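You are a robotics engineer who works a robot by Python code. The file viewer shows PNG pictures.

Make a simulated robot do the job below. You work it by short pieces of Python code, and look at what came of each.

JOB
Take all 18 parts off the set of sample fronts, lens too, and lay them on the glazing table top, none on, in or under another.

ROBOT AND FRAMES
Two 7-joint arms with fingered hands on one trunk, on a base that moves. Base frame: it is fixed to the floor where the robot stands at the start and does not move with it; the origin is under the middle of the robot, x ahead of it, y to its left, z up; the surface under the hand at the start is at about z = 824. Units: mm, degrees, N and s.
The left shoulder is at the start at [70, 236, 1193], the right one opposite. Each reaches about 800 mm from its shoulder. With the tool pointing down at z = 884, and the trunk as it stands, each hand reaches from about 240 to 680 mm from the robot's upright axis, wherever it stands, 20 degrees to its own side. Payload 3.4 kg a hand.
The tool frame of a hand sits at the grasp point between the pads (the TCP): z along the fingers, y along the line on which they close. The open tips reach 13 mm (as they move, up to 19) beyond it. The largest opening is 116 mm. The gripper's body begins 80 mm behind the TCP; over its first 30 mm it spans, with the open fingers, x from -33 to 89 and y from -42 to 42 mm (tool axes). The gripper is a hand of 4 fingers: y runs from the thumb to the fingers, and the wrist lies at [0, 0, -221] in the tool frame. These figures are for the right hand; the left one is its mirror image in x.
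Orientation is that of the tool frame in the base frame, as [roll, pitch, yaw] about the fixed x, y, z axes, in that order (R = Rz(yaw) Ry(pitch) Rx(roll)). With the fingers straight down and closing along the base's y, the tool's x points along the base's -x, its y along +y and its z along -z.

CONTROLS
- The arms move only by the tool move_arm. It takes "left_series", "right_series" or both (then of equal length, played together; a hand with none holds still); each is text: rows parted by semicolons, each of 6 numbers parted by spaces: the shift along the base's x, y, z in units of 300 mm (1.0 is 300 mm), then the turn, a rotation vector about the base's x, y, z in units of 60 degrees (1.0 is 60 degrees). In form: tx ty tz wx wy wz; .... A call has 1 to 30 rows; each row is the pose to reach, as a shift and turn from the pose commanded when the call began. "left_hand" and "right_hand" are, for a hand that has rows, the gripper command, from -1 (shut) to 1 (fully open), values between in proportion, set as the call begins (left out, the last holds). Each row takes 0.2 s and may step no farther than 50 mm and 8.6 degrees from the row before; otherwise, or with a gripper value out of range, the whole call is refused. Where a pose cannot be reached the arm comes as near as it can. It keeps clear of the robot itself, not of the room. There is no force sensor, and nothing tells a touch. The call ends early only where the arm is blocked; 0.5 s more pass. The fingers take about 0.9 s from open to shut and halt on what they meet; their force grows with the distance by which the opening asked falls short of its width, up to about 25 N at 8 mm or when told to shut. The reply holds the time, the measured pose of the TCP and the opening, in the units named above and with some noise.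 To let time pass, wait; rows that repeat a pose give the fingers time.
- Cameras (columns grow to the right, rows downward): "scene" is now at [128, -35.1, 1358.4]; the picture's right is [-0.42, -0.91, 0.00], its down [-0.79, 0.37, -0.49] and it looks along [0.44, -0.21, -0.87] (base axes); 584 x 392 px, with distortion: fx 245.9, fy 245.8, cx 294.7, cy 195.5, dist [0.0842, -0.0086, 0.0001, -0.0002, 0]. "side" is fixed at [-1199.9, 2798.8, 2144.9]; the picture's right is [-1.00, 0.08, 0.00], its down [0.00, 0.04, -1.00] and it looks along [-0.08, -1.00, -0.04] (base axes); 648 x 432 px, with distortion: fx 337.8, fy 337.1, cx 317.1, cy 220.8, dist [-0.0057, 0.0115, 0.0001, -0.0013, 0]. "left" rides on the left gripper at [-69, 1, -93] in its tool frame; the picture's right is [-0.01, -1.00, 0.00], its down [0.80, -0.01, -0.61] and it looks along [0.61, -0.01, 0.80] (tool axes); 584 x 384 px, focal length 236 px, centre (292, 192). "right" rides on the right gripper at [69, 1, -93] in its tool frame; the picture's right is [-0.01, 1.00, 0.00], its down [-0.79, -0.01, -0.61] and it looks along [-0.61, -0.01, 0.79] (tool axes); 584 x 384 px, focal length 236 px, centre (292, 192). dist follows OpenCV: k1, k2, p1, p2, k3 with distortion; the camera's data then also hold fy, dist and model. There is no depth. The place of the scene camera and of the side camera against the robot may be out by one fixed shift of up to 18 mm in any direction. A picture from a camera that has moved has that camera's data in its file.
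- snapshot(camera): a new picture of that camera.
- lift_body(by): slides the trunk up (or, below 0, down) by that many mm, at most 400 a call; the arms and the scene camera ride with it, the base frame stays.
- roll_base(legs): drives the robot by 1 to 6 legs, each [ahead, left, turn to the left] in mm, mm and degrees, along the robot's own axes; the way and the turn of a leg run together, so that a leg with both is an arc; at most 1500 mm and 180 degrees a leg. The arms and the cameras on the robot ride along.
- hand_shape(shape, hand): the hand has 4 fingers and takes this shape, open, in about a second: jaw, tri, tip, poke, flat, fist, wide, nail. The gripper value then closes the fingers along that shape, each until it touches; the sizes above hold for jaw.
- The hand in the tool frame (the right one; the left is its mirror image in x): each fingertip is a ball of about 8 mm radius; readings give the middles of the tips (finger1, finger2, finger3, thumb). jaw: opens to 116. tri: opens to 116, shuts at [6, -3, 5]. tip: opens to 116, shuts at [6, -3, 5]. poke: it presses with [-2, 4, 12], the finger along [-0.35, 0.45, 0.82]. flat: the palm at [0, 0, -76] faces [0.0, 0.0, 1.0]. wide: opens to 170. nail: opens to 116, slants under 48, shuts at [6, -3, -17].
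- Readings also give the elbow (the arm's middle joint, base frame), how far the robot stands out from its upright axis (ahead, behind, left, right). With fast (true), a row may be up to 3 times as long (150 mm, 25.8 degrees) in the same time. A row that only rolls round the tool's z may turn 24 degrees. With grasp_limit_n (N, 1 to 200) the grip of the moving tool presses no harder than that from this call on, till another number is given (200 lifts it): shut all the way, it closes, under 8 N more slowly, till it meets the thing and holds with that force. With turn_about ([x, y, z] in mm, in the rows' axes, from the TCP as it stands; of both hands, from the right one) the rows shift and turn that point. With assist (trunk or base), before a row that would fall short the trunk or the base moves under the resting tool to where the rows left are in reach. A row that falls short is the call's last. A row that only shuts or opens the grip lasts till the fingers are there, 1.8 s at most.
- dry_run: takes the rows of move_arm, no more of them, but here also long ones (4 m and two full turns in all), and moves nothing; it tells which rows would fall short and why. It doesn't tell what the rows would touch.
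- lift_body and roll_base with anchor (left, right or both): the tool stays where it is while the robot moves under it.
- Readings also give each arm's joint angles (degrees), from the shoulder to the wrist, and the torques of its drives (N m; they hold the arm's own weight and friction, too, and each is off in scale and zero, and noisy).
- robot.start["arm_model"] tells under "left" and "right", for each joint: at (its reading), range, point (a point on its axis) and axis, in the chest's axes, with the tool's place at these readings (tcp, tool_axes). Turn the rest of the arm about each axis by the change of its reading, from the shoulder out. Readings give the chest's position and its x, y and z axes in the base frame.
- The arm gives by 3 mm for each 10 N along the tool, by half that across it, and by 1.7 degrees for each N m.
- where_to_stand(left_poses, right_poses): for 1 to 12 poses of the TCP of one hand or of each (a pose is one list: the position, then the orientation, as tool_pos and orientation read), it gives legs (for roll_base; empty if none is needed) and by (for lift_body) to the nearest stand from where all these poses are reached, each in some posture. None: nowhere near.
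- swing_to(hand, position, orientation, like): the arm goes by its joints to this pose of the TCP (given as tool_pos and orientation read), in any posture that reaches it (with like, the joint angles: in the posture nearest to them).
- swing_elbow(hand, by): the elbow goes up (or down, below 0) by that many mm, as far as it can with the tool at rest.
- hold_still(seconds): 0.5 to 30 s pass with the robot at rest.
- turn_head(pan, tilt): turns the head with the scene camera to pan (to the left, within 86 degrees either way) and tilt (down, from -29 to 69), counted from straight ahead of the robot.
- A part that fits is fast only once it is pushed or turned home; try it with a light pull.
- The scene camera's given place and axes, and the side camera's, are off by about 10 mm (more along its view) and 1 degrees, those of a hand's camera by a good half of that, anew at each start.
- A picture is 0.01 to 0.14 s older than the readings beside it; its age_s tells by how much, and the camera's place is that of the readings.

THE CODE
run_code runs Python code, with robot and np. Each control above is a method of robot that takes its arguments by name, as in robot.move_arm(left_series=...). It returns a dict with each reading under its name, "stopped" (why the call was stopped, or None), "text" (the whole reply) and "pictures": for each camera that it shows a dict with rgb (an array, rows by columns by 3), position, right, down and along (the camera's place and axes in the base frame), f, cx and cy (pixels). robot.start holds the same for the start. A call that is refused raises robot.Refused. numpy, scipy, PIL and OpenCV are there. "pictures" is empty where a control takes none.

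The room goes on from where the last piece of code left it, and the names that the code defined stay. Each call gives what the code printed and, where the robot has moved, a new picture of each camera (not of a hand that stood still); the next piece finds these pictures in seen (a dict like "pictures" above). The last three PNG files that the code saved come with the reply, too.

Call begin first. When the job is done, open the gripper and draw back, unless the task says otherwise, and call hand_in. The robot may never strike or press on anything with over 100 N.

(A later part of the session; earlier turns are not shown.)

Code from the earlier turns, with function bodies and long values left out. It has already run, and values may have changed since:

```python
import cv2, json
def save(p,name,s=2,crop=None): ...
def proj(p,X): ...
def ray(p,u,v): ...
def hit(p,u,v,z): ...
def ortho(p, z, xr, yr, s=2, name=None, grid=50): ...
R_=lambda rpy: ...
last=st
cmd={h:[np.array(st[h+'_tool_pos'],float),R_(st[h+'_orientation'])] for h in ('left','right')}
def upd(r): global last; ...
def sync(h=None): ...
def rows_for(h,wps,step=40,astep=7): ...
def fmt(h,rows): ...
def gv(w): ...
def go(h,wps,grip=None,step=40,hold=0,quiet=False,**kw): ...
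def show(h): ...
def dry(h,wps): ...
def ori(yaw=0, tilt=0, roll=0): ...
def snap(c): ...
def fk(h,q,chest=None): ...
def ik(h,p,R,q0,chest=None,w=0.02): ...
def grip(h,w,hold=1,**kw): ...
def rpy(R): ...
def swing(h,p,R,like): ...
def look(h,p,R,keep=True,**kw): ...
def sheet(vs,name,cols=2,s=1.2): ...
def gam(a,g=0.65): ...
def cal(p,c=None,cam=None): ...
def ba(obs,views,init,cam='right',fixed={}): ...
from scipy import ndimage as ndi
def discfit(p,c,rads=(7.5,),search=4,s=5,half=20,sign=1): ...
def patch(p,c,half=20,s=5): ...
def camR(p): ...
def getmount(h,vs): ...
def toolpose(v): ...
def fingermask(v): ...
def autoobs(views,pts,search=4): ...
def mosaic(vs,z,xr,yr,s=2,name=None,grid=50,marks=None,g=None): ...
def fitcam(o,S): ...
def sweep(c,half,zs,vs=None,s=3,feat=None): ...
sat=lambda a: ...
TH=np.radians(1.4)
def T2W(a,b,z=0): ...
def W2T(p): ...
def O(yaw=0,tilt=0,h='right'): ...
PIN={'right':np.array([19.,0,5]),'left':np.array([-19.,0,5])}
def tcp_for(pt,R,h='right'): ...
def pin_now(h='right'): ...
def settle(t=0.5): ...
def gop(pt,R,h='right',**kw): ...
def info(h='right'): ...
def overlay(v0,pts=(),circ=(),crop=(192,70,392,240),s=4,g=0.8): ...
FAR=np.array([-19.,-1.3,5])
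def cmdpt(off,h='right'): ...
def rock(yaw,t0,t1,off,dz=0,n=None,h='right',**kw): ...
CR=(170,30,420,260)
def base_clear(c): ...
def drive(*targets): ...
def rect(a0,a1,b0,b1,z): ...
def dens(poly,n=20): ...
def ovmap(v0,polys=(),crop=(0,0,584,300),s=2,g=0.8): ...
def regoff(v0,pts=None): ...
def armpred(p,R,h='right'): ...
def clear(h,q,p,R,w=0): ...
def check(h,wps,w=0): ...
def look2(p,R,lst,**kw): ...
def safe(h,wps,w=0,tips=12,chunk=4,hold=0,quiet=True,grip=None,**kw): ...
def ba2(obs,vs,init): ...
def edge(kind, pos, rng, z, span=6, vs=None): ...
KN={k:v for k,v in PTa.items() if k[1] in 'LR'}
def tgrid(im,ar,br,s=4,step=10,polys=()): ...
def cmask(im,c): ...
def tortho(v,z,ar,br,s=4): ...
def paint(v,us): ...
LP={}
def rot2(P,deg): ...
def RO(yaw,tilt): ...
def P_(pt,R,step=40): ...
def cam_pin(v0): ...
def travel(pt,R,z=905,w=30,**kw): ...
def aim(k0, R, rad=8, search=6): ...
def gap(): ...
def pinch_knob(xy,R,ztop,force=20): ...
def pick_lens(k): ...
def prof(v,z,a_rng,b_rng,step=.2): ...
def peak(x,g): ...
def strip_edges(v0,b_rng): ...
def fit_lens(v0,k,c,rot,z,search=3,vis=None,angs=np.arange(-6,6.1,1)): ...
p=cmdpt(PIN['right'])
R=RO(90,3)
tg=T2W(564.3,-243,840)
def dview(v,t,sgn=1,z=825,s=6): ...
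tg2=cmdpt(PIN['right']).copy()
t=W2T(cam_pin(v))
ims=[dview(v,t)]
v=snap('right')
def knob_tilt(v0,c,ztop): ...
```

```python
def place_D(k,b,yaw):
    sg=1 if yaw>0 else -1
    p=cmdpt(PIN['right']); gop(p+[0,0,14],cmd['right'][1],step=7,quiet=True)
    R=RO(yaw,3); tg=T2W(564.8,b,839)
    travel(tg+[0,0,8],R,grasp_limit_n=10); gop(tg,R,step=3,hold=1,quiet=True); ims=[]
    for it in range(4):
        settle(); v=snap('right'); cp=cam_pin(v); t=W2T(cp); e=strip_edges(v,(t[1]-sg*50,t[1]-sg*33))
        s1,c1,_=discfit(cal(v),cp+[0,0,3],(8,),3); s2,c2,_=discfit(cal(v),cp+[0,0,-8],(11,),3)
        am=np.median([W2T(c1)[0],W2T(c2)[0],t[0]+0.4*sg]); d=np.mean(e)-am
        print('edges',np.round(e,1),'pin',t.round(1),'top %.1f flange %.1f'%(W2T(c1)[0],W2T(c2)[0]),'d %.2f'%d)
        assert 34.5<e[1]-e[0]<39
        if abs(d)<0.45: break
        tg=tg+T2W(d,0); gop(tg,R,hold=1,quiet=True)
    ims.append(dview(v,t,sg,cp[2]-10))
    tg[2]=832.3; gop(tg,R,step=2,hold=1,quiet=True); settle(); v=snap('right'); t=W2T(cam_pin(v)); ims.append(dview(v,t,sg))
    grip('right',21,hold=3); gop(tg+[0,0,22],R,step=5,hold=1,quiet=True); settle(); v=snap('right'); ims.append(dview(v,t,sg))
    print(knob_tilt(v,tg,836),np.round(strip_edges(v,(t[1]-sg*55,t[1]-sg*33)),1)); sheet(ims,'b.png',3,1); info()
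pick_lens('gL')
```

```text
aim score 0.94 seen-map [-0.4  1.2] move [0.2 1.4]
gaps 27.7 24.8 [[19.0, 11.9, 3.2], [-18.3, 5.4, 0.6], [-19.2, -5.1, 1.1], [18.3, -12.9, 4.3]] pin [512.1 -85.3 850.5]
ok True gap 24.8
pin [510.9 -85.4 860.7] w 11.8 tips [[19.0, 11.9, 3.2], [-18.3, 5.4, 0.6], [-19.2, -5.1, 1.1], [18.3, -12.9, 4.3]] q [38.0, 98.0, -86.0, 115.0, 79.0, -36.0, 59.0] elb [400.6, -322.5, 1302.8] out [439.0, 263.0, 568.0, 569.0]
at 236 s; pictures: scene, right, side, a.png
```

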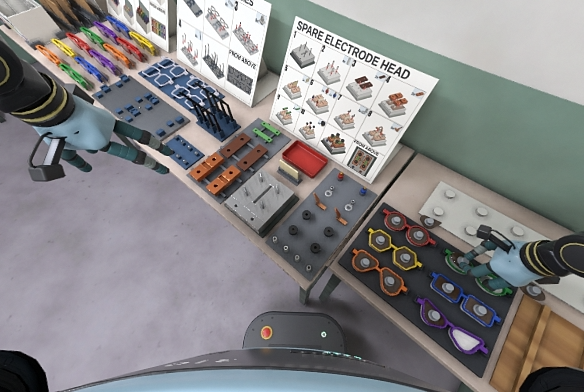

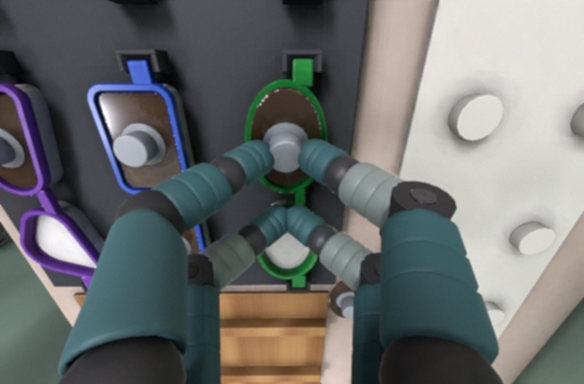

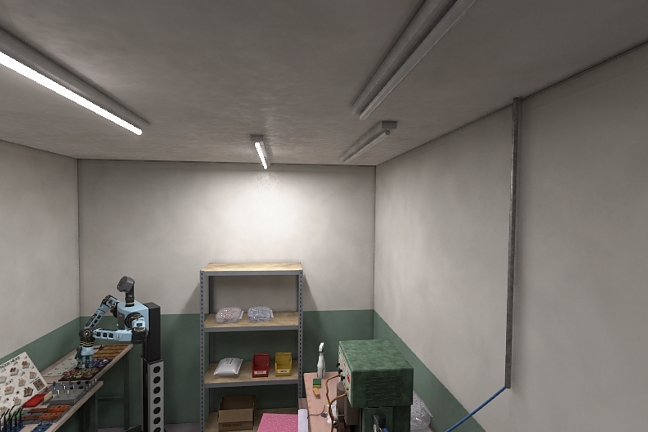

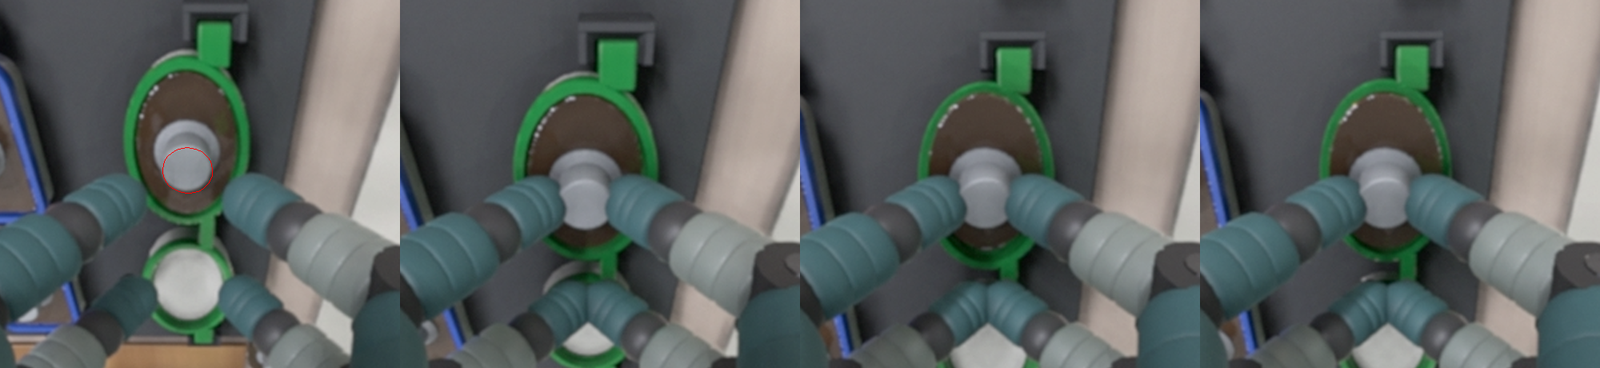

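```python
def rim_attached(k):
    p=cmdpt(PIN['right']); gop(p+[0,0,24],cmd['right'][1],step=8,hold=1,quiet=True); v=snap('right')
    tp,tR=toolpose(v); P=dens(LP[k],3); Q=P*(1+2.3/np.linalg.norm(P,axis=1))[:,None]; sg=1 if k[1]=='R' else -1
    Q=Q[(Q[:,1]*sg<-6)&(np.abs(Q[:,0])>11)]
    Rl=tR*RO(90*sg,-2).inv(); X=tp+tR.apply(PIN['right'])+Rl.apply(np.array([T2W(a,b,-8.5) for a,b in Q])); u=proj(cal(v),X).round().astype(int)
    f=cmask(v['rgb'],k[0])[u[:,1],u[:,0]].mean(); print('rim share on the held lens %.2f'%f)
    save(overlay(v,s=2,crop=CR,pts=X[::6]),'c.png',1); return f
f=rim_attached('gL')
if f<0.35: place_D('gL',-306,-90)
```

```text
rim share on the held lens 0.47
at 237 s; pictures: scene, right, side, c.png
```

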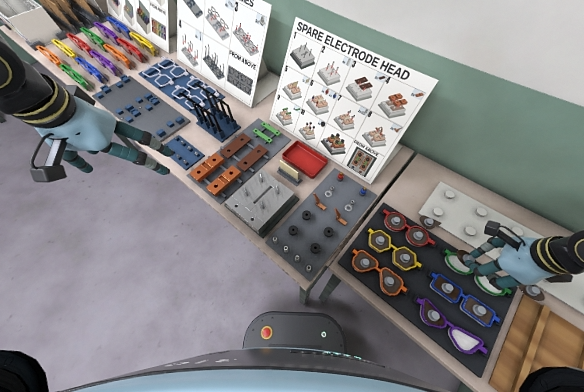

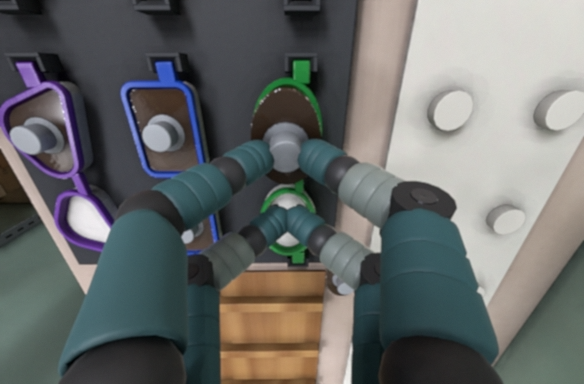

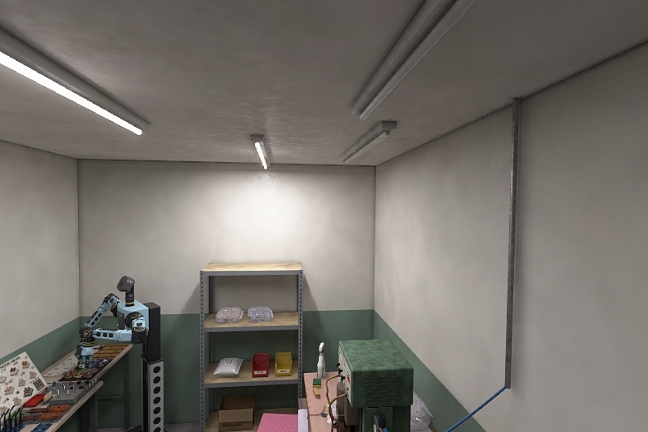

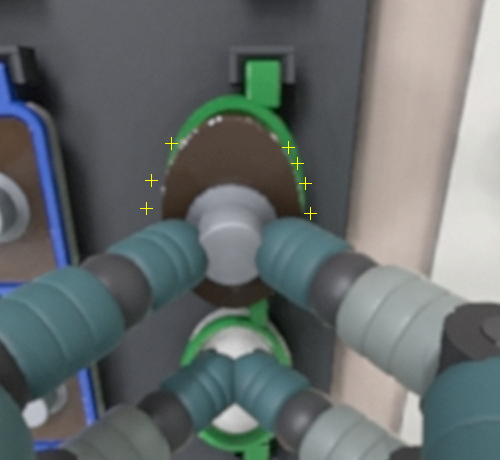

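```python
def rim_attached(k):
    sg=1 if k[1]=='R' else -1
    p=cmdpt(PIN['right']); gop(p+[0,0,14],cmd['right'][1],step=8,quiet=True); gop(p+[0,0,30],RO(90*sg,5),step=8,hold=1,quiet=True); v=snap('right')
    tp,tR=toolpose(v); P=dens(LP[k],3); Q=P*(1+2.0/np.linalg.norm(P,axis=1))[:,None]
    Q=Q[(Q[:,1]*sg<-6)&(np.abs(Q[:,0])>11)]
    Rl=tR*RO(90*sg,-2).inv(); X=tp+tR.apply(PIN['right'])+Rl.apply(np.array([T2W(a,b,-8.5) for a,b in Q])); u=proj(cal(v),X).round().astype(int)
    f=cmask(v['rgb'],k[0])[u[:,1],u[:,0]].mean(); print('rim share on the held lens %.2f'%f)
    save(overlay(v,s=1,crop=CR,pts=X[::6]),'c.png',1.5); return f
place_D('gL',-306,-90)
if pick_lens('bL'): rim_attached('bL')
```

```text
edges [544.6 581.6] pin [ 564.1 -306.4] top 562.5 flange 565.4 d -0.59
edges [545.1 582.1] pin [ 563.4 -307.4] top 561.8 flange 564.6 d 0.64
edges [544.6 581.9] pin [ 563.4 -306.1] top 561.8 flange 564.6 d 0.25
(0.92, array([ 562.9, -303.8]), 0.89, array([ 562.9, -304.8])) [545. 582.]
pin [ 572.1 -292.   853.5] w 19.7 tips [[19.1, 18.0, 4.9], [-18.5, 18.0, 5.7], [-18.9, -18.9, 5.8], [19.2, -19.0, 5.4]] q [43.0, 102.0, -98.0, 90.0, 101.0, -38.0, 21.0] elb [384.4, -333.5, 1320.1] out [439.0, 263.0, 567.0, 670.0]
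aim score 0.95 seen-map [-0.2  1.6] move [0.7 2.3]
gaps 26.3 25.5 [[18.9, 12.1, 4.4], [-19.0, 5.3, 1.1], [-19.1, -5.3, 0.4], [17.9, -13.4, 2.9]] pin [437.7 -85.6 851.1]
ok True gap 25.5
pin [438.7 -86.6 861.2] w 12.5 tips [[18.9, 12.1, 4.4], [-19.0, 5.3, 1.1], [-19.1, -5.3, 0.4], [18.4, -13.4, 2.5]] q [39.0, 101.0, -96.0, 128.0, 59.0, -32.0, 77.0] elb [390.8, -330.6, 1316.0] out [439.0, 263.0, 568.0, 572.0]
rim share on the held lens 0.40
at 266 s; pictures: scene, right, side, b.png, a.png, c.png
```

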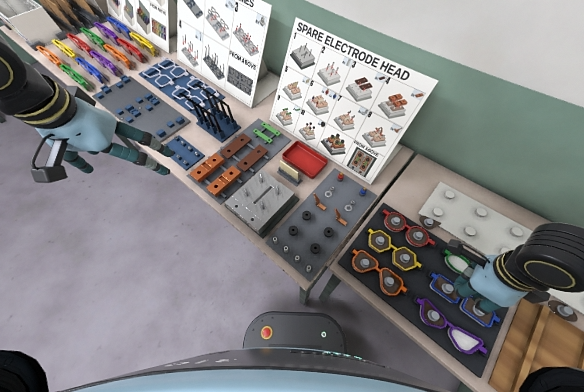

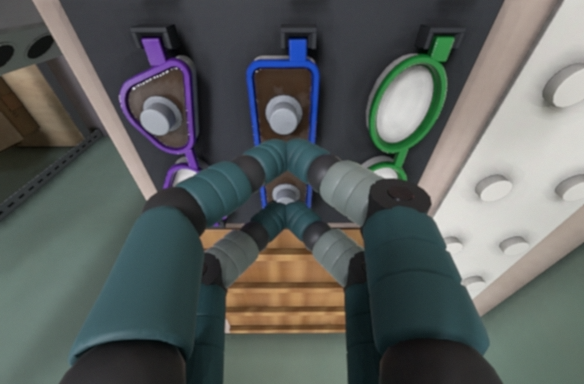

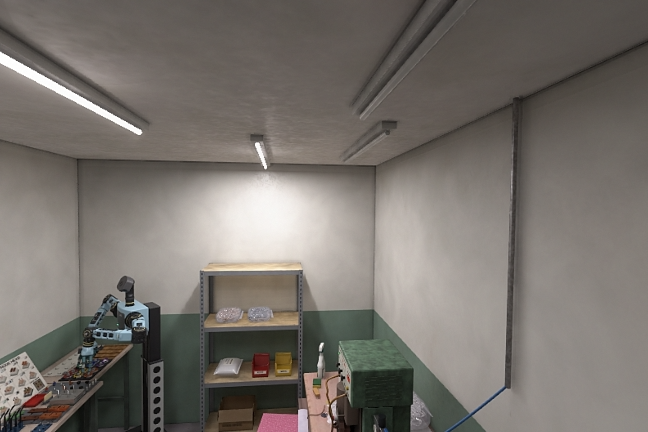

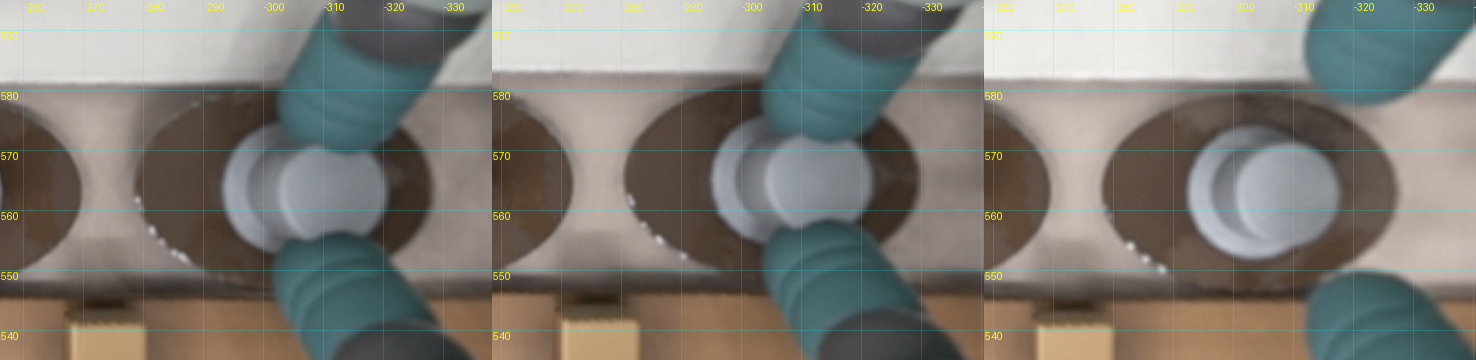

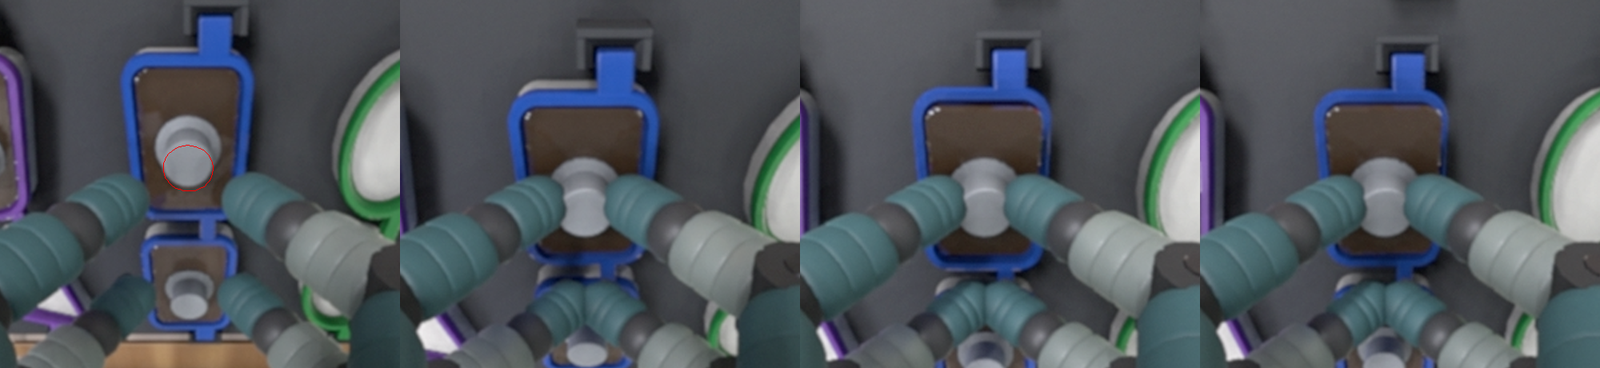

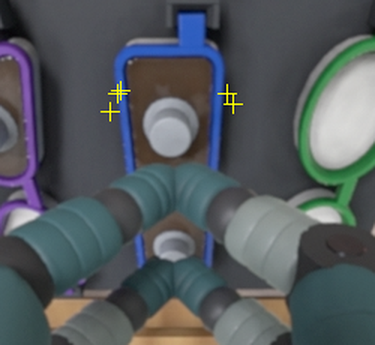

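```python
K=KN['bL']; R=RO(-90,4)
gop([K[0],K[1],875],R,grip=gv(24),hold=2,quiet=True); settle(); v=snap('right')
for z in (854,856): print(z,knob_tilt(v,K,z),W2T(K).round(1))
ims=[overlay(v,s=3,crop=(190,30,400,220))]
R2=RO(-20,15); travel([K[0]-15,K[1],890],R2,z=885); settle(); v2=snap('right'); ims.append(overlay(v2,s=3,crop=(190,30,400,220)))
for z in (854,856): print(z,knob_tilt(v2,K,z))
sheet(ims,'a.png',2,1)
```

```text
854 (0.93, array([434.4, -99.5]), 0.83, array([ 434.4, -100.1])) [435.6 -99.8]
856 (0.93, array([434.7, -98.5]), 0.88, array([434.4, -99.5])) [435.6 -99.8]
854 (1.0, array([434.4, -99.5]), 0.83, array([433.6, -99.7]))
856 (1.0, array([433. , -99.1]), 0.84, array([434. , -99.3]))
at 271 s; pictures: scene, right, side, a.png
```

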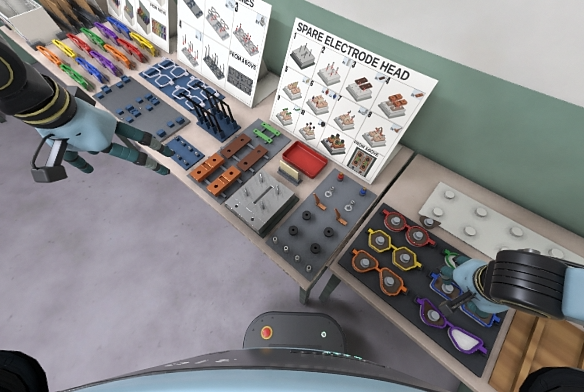

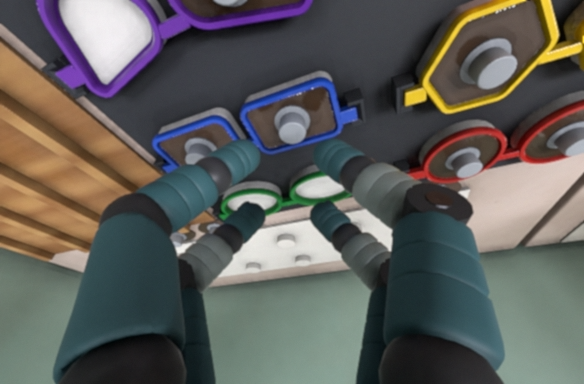

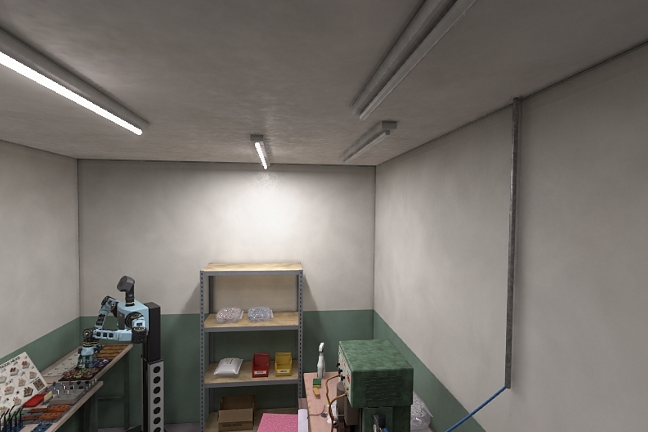

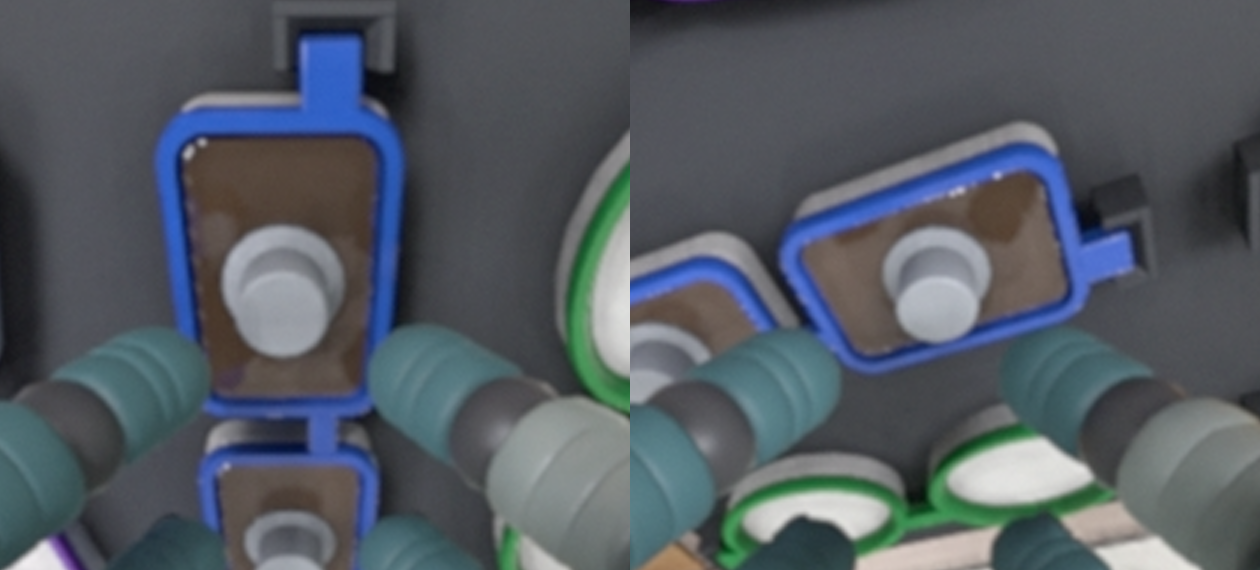

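```python
def inhand(v0,R):
    # knob top and flange relative to the pinch, from their places in the picture
    v=cal(v0); cp=cam_pin(v0); best=None
    s1,c1,_=discfit(v,cp+[0,0,3.5],(8,),5); s2,c2,_=discfit(v,cp+[0,0,-7.5],(11,),5)
    f=R.apply([-1,0,0]); f[2]=0; f/=np.linalg.norm(f)
    return 'top %.1f (%.2f) flange %.1f (%.2f) ahead of the pinch'%((c1-cp)@f,s1,(c2-cp)@f,s2)
def pinch_knob(xy,R,ztop,force=14):
    gop([xy[0],xy[1],ztop+4],R,step=8,quiet=True,grip=gv(17.5)); gop([xy[0],xy[1],ztop-3.6],R,step=2.5,hold=1,quiet=True)
    grip('right',0,hold=3,grasp_limit_n=force); settle(); print('gap',gap(),last['right_fingertips'],'pin',pin_now().round(1),inhand(snap('right'),R))
    return 22<gap()<30
def pick_lens(k):
    yaw=90 if k[1]=='R' else -90; K=KN[k]; R=RO(yaw,4)
    travel([K[0],K[1],873],R,grip=gv(22),z=885 if np.linalg.norm(cmdpt(PIN['right'])[:2]-K[:2])<30 else 905)
    xy,v=aim(K,R); ims=[overlay(v,s=2,crop=CR,circ=[(K,8)])]
    ok=pinch_knob(xy,R,854.1); ims.append(overlay(snap('right'),s=2,crop=CR))
    if ok:
        rock(yaw+1.4,4,-2,PIN['right']); rock(yaw+1.4,-2,-10,FAR,hold=1); ims.append(overlay(snap('right'),s=2,crop=CR))
        p=cmdpt(PIN['right']); gop(p+[0,0,6],cmd['right'][1],step=3,hold=1,quiet=True,grasp_limit_n=8)
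        f=rim_attached(k); v=snap('right'); ims.append(overlay(v,s=2,crop=CR)); print('gap',gap(),inhand(v,R)); ok=f<0.6 and 22<gap()<31
    sheet(ims,'a.png',4,.8); print('ok',ok); return ok
pick_lens('bL')
```

```text
aim score 0.95 seen-map [0.2 0. ] move [0.3 2.2]
gap 25.1 [[18.6, 12.8, 3.9], [-19.1, 5.3, 3.8], [-19.3, -6.2, 3.8], [17.6, -12.3, 3.7]] pin [436.2 -86.3 850.5] top 1.0 (0.77) flange 3.9 (0.41) ahead of the pinch
rim share on the held lens 0.43
gap 25.6 top 1.0 (0.77) flange 4.3 (0.39) ahead of the pinch
ok True
at 285 s; pictures: scene, right, side, c.png, a.png
```

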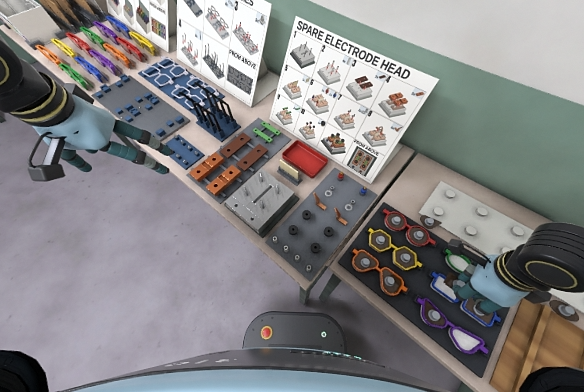

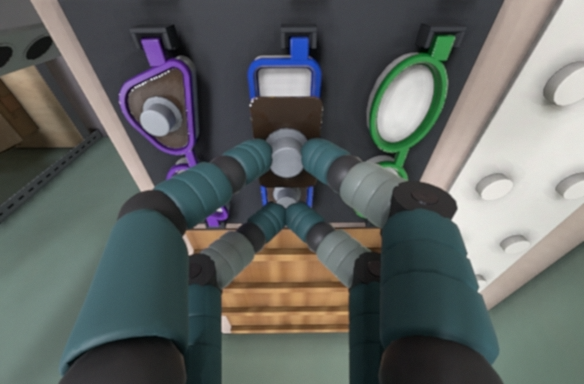

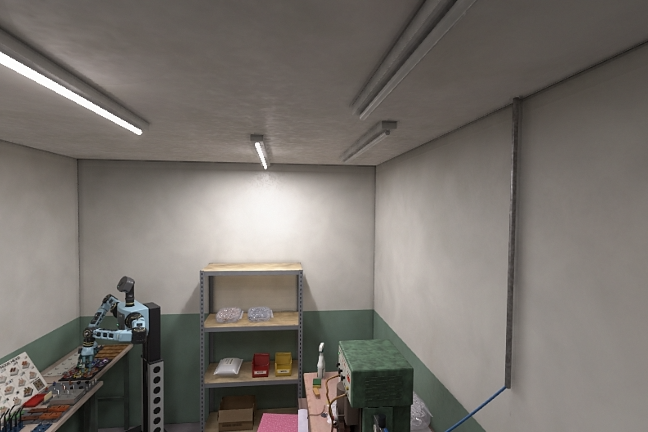

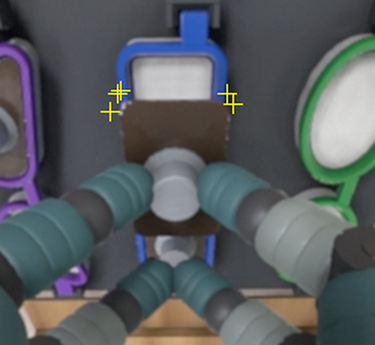

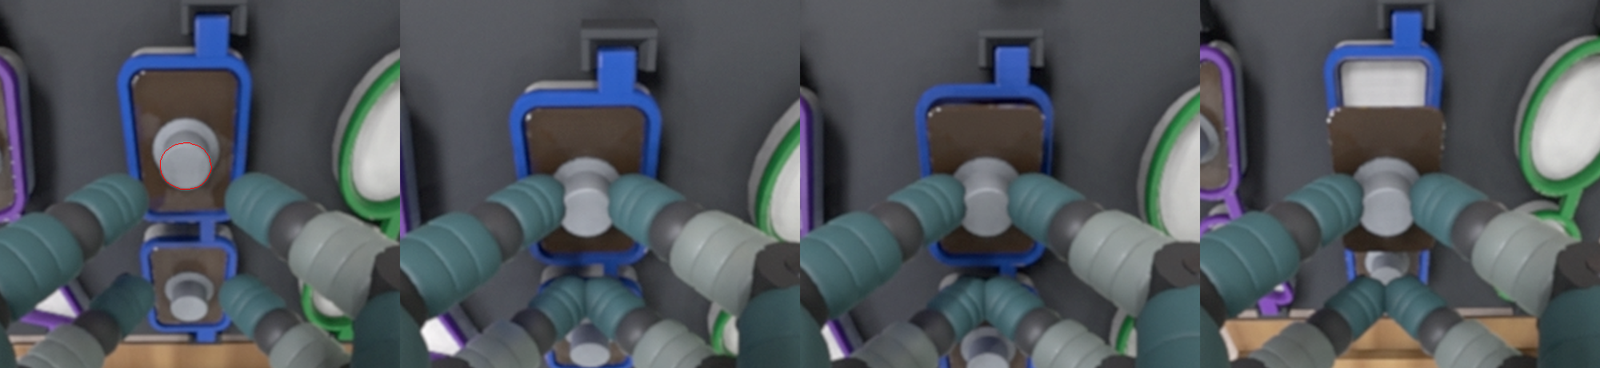

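```python
place_D('bL',-367,-90)
def ahead(v0,R,dz=3.5):
    v=cal(v0); cp=cam_pin(v0); s1,c1,_=discfit(v,cp+[0,0,dz],(8,),5)
    f=R.apply([-1,0,0]); f[2]=0; f/=np.linalg.norm(f); return float((c1-cp)@f),float(s1),f
def pinch_knob(xy,R,ztop,force=13):
    p=np.array([xy[0],xy[1],ztop-3.6])
    gop(p+[0,0,7.6],R,step=8,quiet=True,grip=gv(18)); gop(p,R,step=2.5,hold=1,quiet=True)
    for it in range(2):
        settle(); d,s,f=ahead(snap('right'),R); print('knob ahead %.1f (%.2f)'%(d,s))
        if abs(d+0.6)<0.9 or s<0.6: break
        p=p+f*(d+0.6); gop(p,R,hold=1,quiet=True)
    grip('right',0,hold=3,grasp_limit_n=force); settle(); print('gap',gap(),last['right_fingertips'],'pin',pin_now().round(1),inhand(snap('right'),R))
    return 22<gap()<30
pick_lens('bR')
```

```text
edges [545.3 582.1] pin [ 564.1 -368.4] top 563.8 flange 565.8 d -0.11
(0.87, array([ 563.3, -370.4]), 0.83, array([ 563.7, -371.2])) [545.5 582.5]
pin [ 572.7 -353.9  853.2] w 21.4 tips [[19.0, 18.9, 4.6], [-18.5, 19.4, 3.3], [-18.7, -18.5, 3.8], [19.2, -19.1, 4.8]] q [42.0, 103.0, -102.0, 80.0, 116.0, -37.0, 3.0] elb [379.9, -336.5, 1316.9] out [439.0, 263.0, 567.0, 718.0]
aim score 0.94 seen-map [1.2 0.2] move [3.5 0.5]
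knob ahead -1.4 (1.00)
gap 25.0 [[19.2, 12.9, 2.7], [-18.5, 6.6, 0.6], [-18.8, -5.3, 1.7], [18.2, -12.1, 2.5]] pin [ 442.7 -156.   849.8] top -1.4 (0.76) flange 4.9 (0.47) ahead of the pinch
rim share on the held lens 0.03
gap 26.3 top -2.4 (0.76) flange 4.3 (0.52) ahead of the pinch
ok True
at 316 s; pictures: scene, right, side, b.png, c.png, a.png
```

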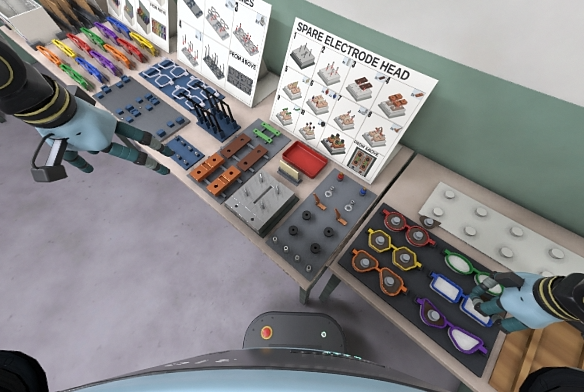

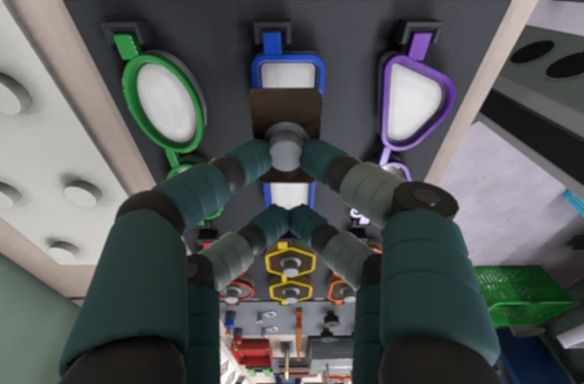

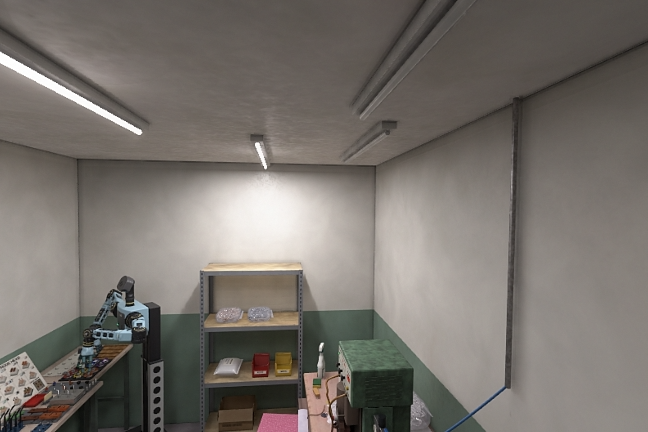

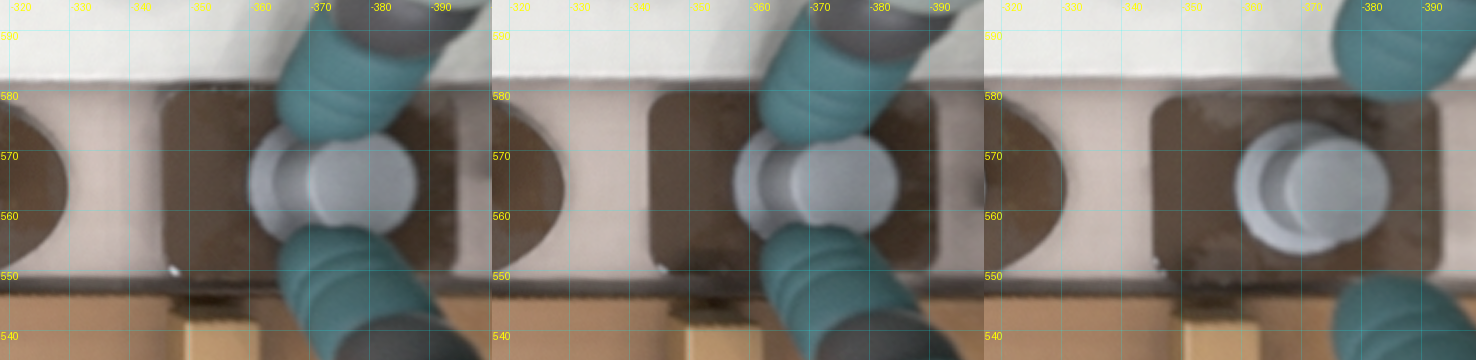

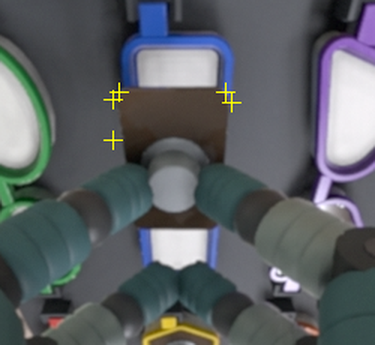

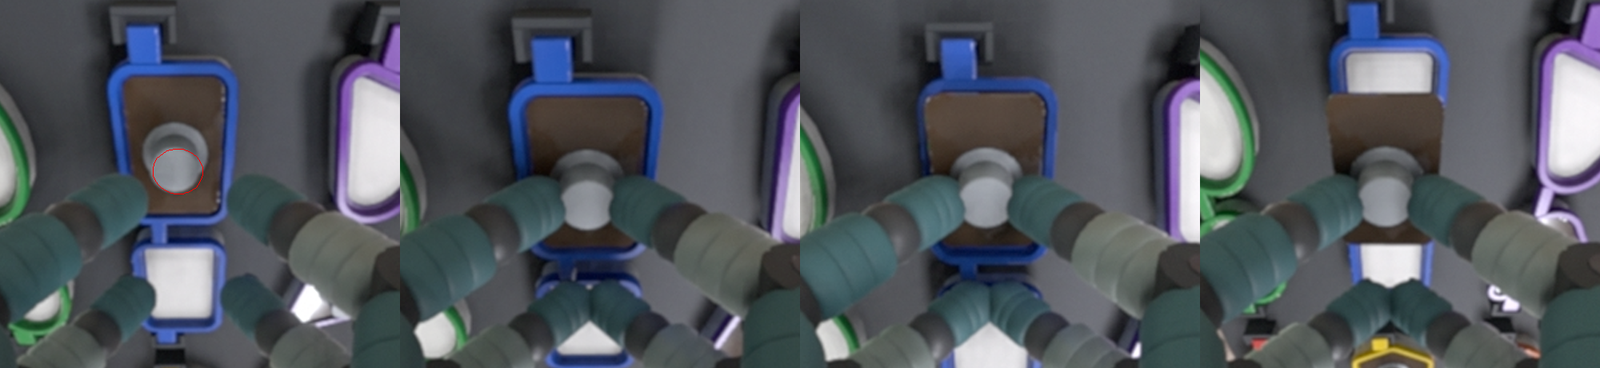

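```python
place_D('bR',-433,-90)
pick_lens('pL')
```

```text
edges [545.5 582.6] pin [ 564.3 -432. ] top 563.1 flange 565.5 d 0.17
(0.99, array([ 566.1, -430.6]), 0.92, array([ 566.2, -431.6])) [545.  582.2]
pin [ 575.2 -418.   852.9] w 21.5 tips [[19.3, 18.4, 3.7], [-18.7, 18.0, 4.0], [-19.0, -17.6, 5.4], [18.3, -19.3, 4.4]] q [49.0, 99.0, -115.0, 64.0, 136.0, -38.0, -19.0] elb [386.2, -333.8, 1303.3] out [439.0, 263.0, 567.0, 769.0]
Traceback (most recent call last):
  File "code50", line 3, in <module>
    pick_lens('pL')
    ~~~~~~~~~^^^^^^
  File "code48", line 14, in pick_lens
    travel([K[0],K[1],873],R,grip=gv(22),z=885 if np.linalg.norm(cmdpt(PIN['right'])[:2]-K[:2])<30 else 905)
    ~~~~~~^^^^^^^^^^^^^^^^^^^^^^^^^^^^^^^^^^^^^^^^^^^^^^^^^^^^^^^^^^^^^^^^^^^^^^^^^^^^^^^^^^^^^^^^^^^^^^^^^^
  File "code39", line 16, in travel
    return safe('right',w_,w=w,hold=1,**kw)
  File "code33", line 5, in safe
    assert ok(m,e),(m,e,q)
           ~~^^^^^
AssertionError: ({'elbow': 149, 'wrist': 75, 'tips': 97, 'hand': 91, 'elbz': 369, 'camz': 129}, 12.6, [35.0, 96.0, -95.0, 142.0, 40.0, -57.0, 102.0])
at 334 s; pictures: scene, right, side, b.png
```

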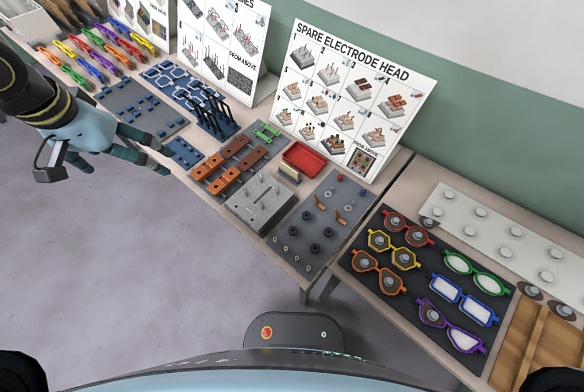

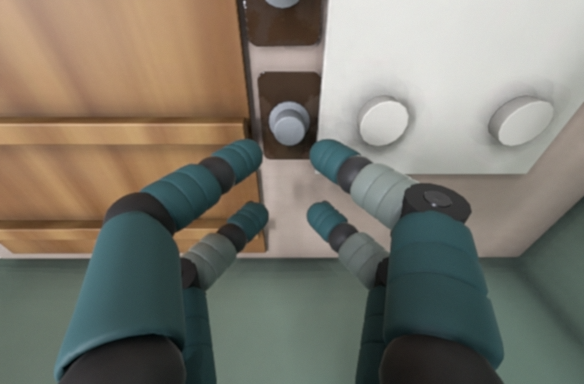

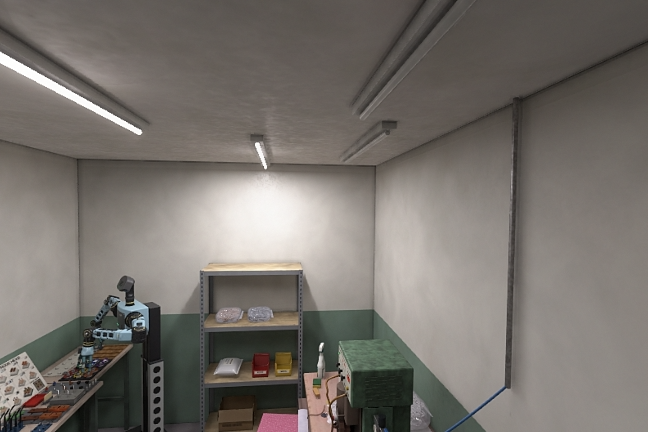

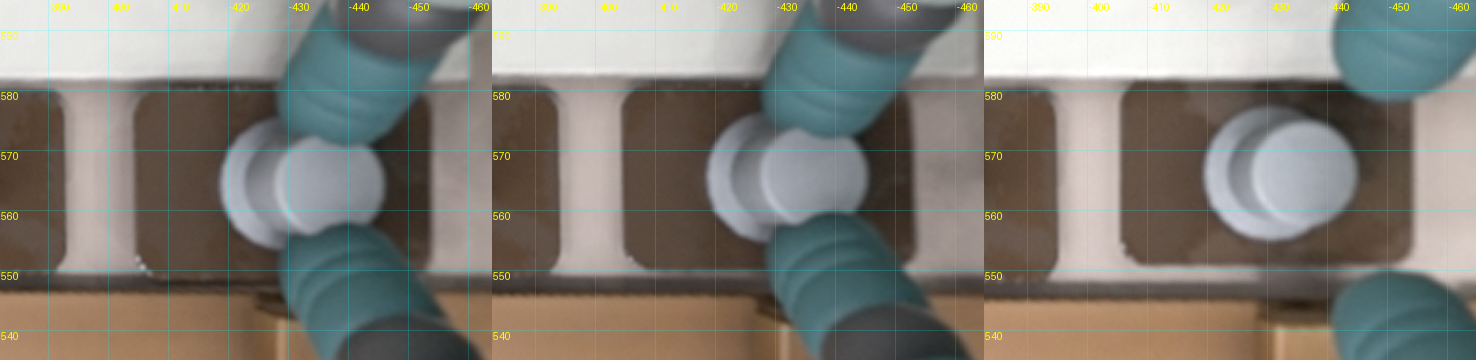

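```python
R=RO(-90,3); k0=T2W(566.1,-430.6,836)
xy,v=aim(k0,R)
ok=pinch_knob(xy,R,836.2,force=6); print(ok)
v=snap('right'); t=W2T(cam_pin(v)); ims=[dview(v,t,-1)]
if ok:
    p=cmdpt(PIN['right'])+T2W(-2.2,0,0.3); gop(p,R,hold=2,quiet=True); settle(); v=snap('right'); ims.append(dview(v,t,-1))
    grip('right',22,hold=3); gop(p+[0,0,22],R,step=5,hold=1,quiet=True); settle(); v=snap('right'); ims.append(dview(v,t,-1))
    print(knob_tilt(v,p,836),np.round(strip_edges(v,(t[1]+55,t[1]+33)),1))
sheet(ims,'b.png',3,1)
```

```text
aim score 0.99 seen-map [0. 0.] move [1.5 2.9]
knob ahead -2.2 (0.97)
knob ahead -1.0 (0.99)
gap 24.5 [[19.3, 11.1, 5.5], [-19.6, 6.1, 4.3], [-19.7, -6.2, 3.7], [18.4, -13.4, 3.9]] pin [ 577.7 -414.2  832.8] top -0.4 (0.63) flange 3.1 (0.45) ahead of the pinch
True
(0.89, array([ 566.6, -429.2]), 0.85, array([ 566.8, -430. ])) [545.8 582.7]
at 346 s; pictures: scene, right, side, b.png
```

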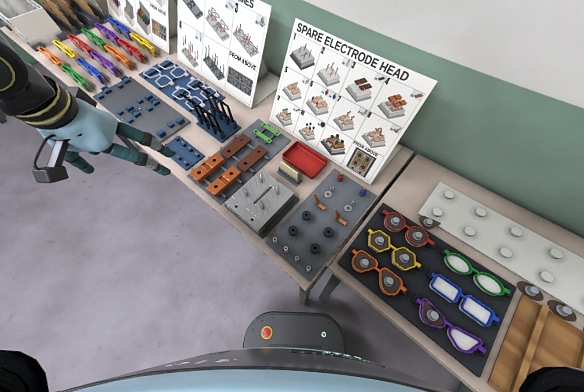

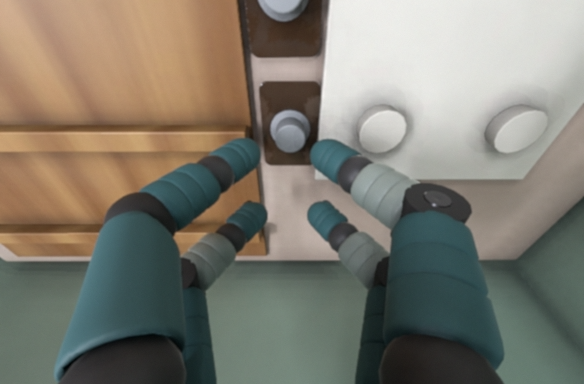

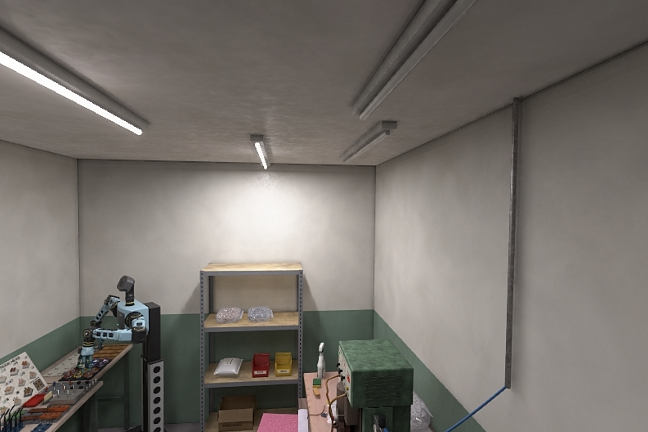

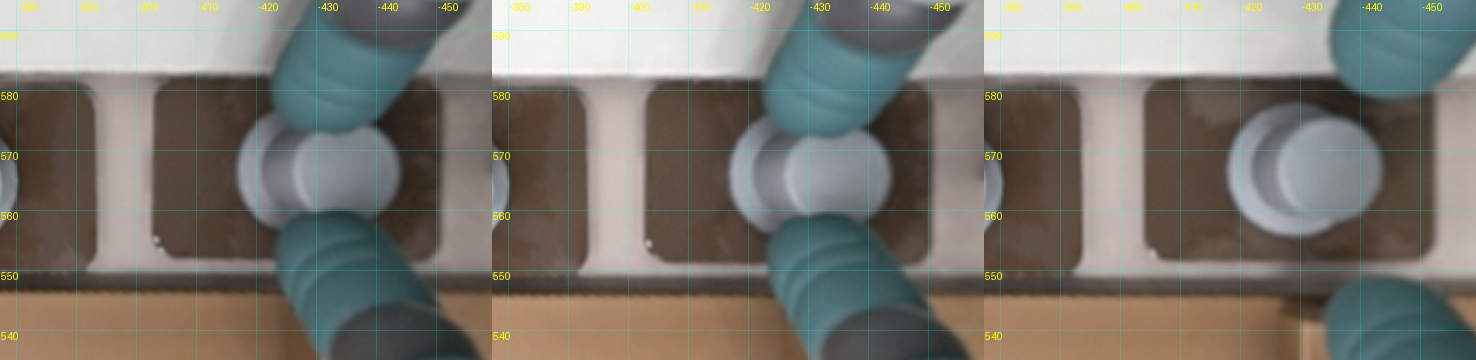

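```python
xy,v=aim(T2W(566.6,-429.2,836),R)
ok=pinch_knob(xy,R,836.4,force=7); ims=[]
if ok:
    p=cmdpt(PIN['right'])+[0,0,3.5]; gop(p,R,hold=2,quiet=True); p=p+T2W(-2.3,-2); gop(p,R,hold=2,quiet=True)
    for it in range(3):
        settle(); v=snap('right'); cp=cam_pin(v); t=W2T(cp); e=strip_edges(v,(t[1]+50,t[1]+33))
        x,pr=prof(cal(v),cp[2]-9,(t[0]-14,t[0]+14),(t[1]+7,t[1]+9)); w=np.maximum(pr[:,2]-np.percentile(pr[:,2],20)-15,0)>0; am=x[w].mean()
        d=np.mean(e)-am; print(np.round(e,1),t.round(1),round(am,1),round(d,1))
        if abs(d)<0.6: break
        p=p+T2W(d,0); gop(p,R,hold=2,quiet=True)
    ims.append(dview(v,t,-1))
    p[2]-=3.2; gop(p,R,step=1.5,hold=1,quiet=True); settle(); v=snap('right'); ims.append(dview(v,t,-1))
    grip('right',22,hold=3); gop(p+[0,0,22],R,step=5,hold=1,quiet=True); settle(); v=snap('right'); ims.append(dview(v,t,-1))
    print(knob_tilt(v,p,836),np.round(strip_edges(v,(t[1]+55,t[1]+33)),1))
sheet(ims,'b.png',3,1)
```

```text
aim score 0.90 seen-map [0. 0.] move [ 2.  -1.3]
knob ahead -2.0 (0.98)
knob ahead -2.4 (0.99)
gap 25.2 [[19.0, 11.7, 3.7], [-19.1, 5.7, 4.7], [-18.5, -6.4, 4.2], [18.0, -13.5, 3.4]] pin [ 576.5 -412.5  832.1] top 0.2 (0.63) flange 0.6 (0.44) ahead of the pinch
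[545.6 582.3] [ 564.  -429.3] 563.5 0.4
(0.9, array([ 566.5, -429.9]), 0.89, array([ 566.6, -430.9])) [545.7 582.4]
at 362 s; pictures: scene, side, b.png
```

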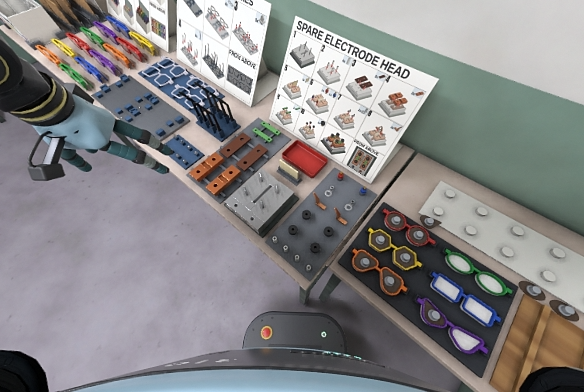

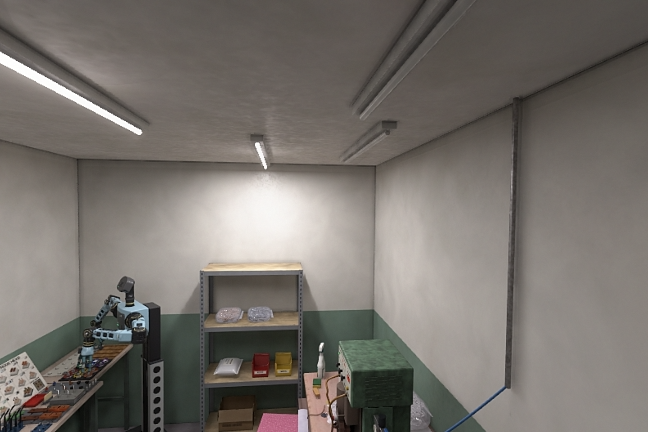

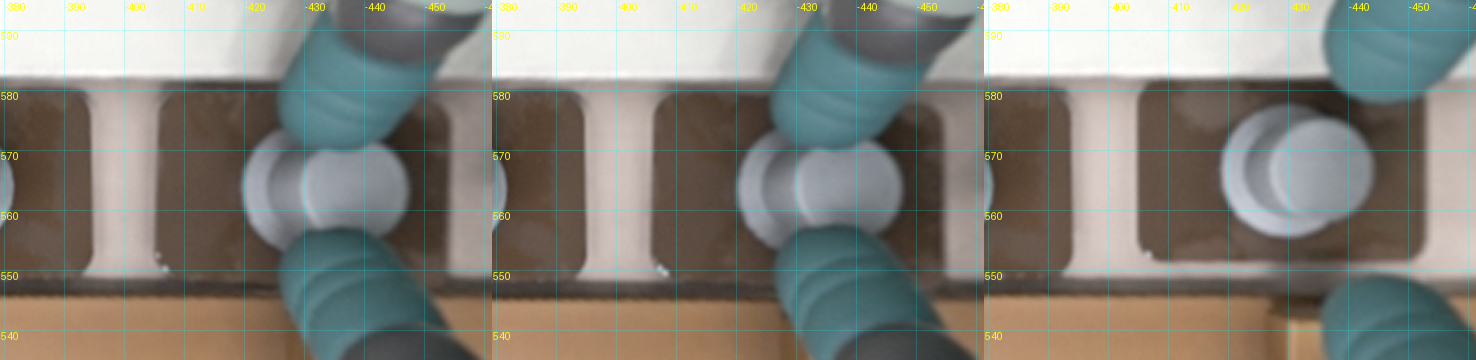

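```python
def release(p,R,w=18,up=22):
    grip('right',w,hold=3); gop(p+[0,0,4],R,step=2,quiet=True); gop(p+[0,0,up],R,step=6,hold=1,quiet=True); settle()
xy,v=aim(T2W(566.6,-429.9,836),R)
ok=pinch_knob(xy,R,837.8,force=6); ims=[]
if ok:
    p=cmdpt(PIN['right'])+[0,0,3.5]; gop(p,R,hold=2,quiet=True); p=p+T2W(-2.3,-2); gop(p,R,hold=2,quiet=True)
    for it in range(3):
        settle(); v=snap('right'); cp=cam_pin(v); t=W2T(cp); e=strip_edges(v,(t[1]+50,t[1]+33))
        x,pr=prof(cal(v),cp[2]-9,(t[0]-14,t[0]+14),(t[1]+7,t[1]+9)); w=np.maximum(pr[:,2]-np.percentile(pr[:,2],20)-15,0)>0; am=x[w].mean()
        d=np.mean(e)-am; print(np.round(e,1),t.round(1),round(am,1),round(d,1))
        if abs(d)<0.6: break
        p=p+T2W(d,0); gop(p,R,hold=2,quiet=True)
    p[2]-=2.8; gop(p,R,step=1.5,hold=1,quiet=True); settle(); v=snap('right'); ims.append(dview(v,t,-1))
    grip('right',19,hold=3); v=snap('right'); ims.append(dview(v,t,-1)); print(last['right_fingertips'])
    release(p,R,19); v=snap('right'); ims.append(dview(v,t,-1))
    print(knob_tilt(v,p,836),np.round(strip_edges(v,(t[1]+55,t[1]+33)),1))
sheet(ims,'b.png',3,1)
```

```text
aim score 0.90 seen-map [-0.2  0. ] move [ 2.6 -0.7]
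knob ahead -1.0 (0.98)
gap 28.5 [[19.1, 13.3, 5.1], [-19.0, 6.5, 3.3], [-19.8, -6.9, 4.1], [19.9, -15.2, 4.1]] pin [ 576.7 -414.2  835.3] top -1.0 (0.60) flange 0.0 (0.43) ahead of the pinch
[546.2 583.1] [ 564.8 -432.3] 564.5 0.1
[[18.5, 17.9, 4.8], [-18.7, 11.0, 4.4], [-19.5, -11.7, 4.3], [18.1, -16.3, 3.0]]
(0.91, array([ 567.3, -433.1]), 0.87, array([ 567.7, -434.1])) [547.  583.8]
at 376 s; pictures: scene, side, b.png
```

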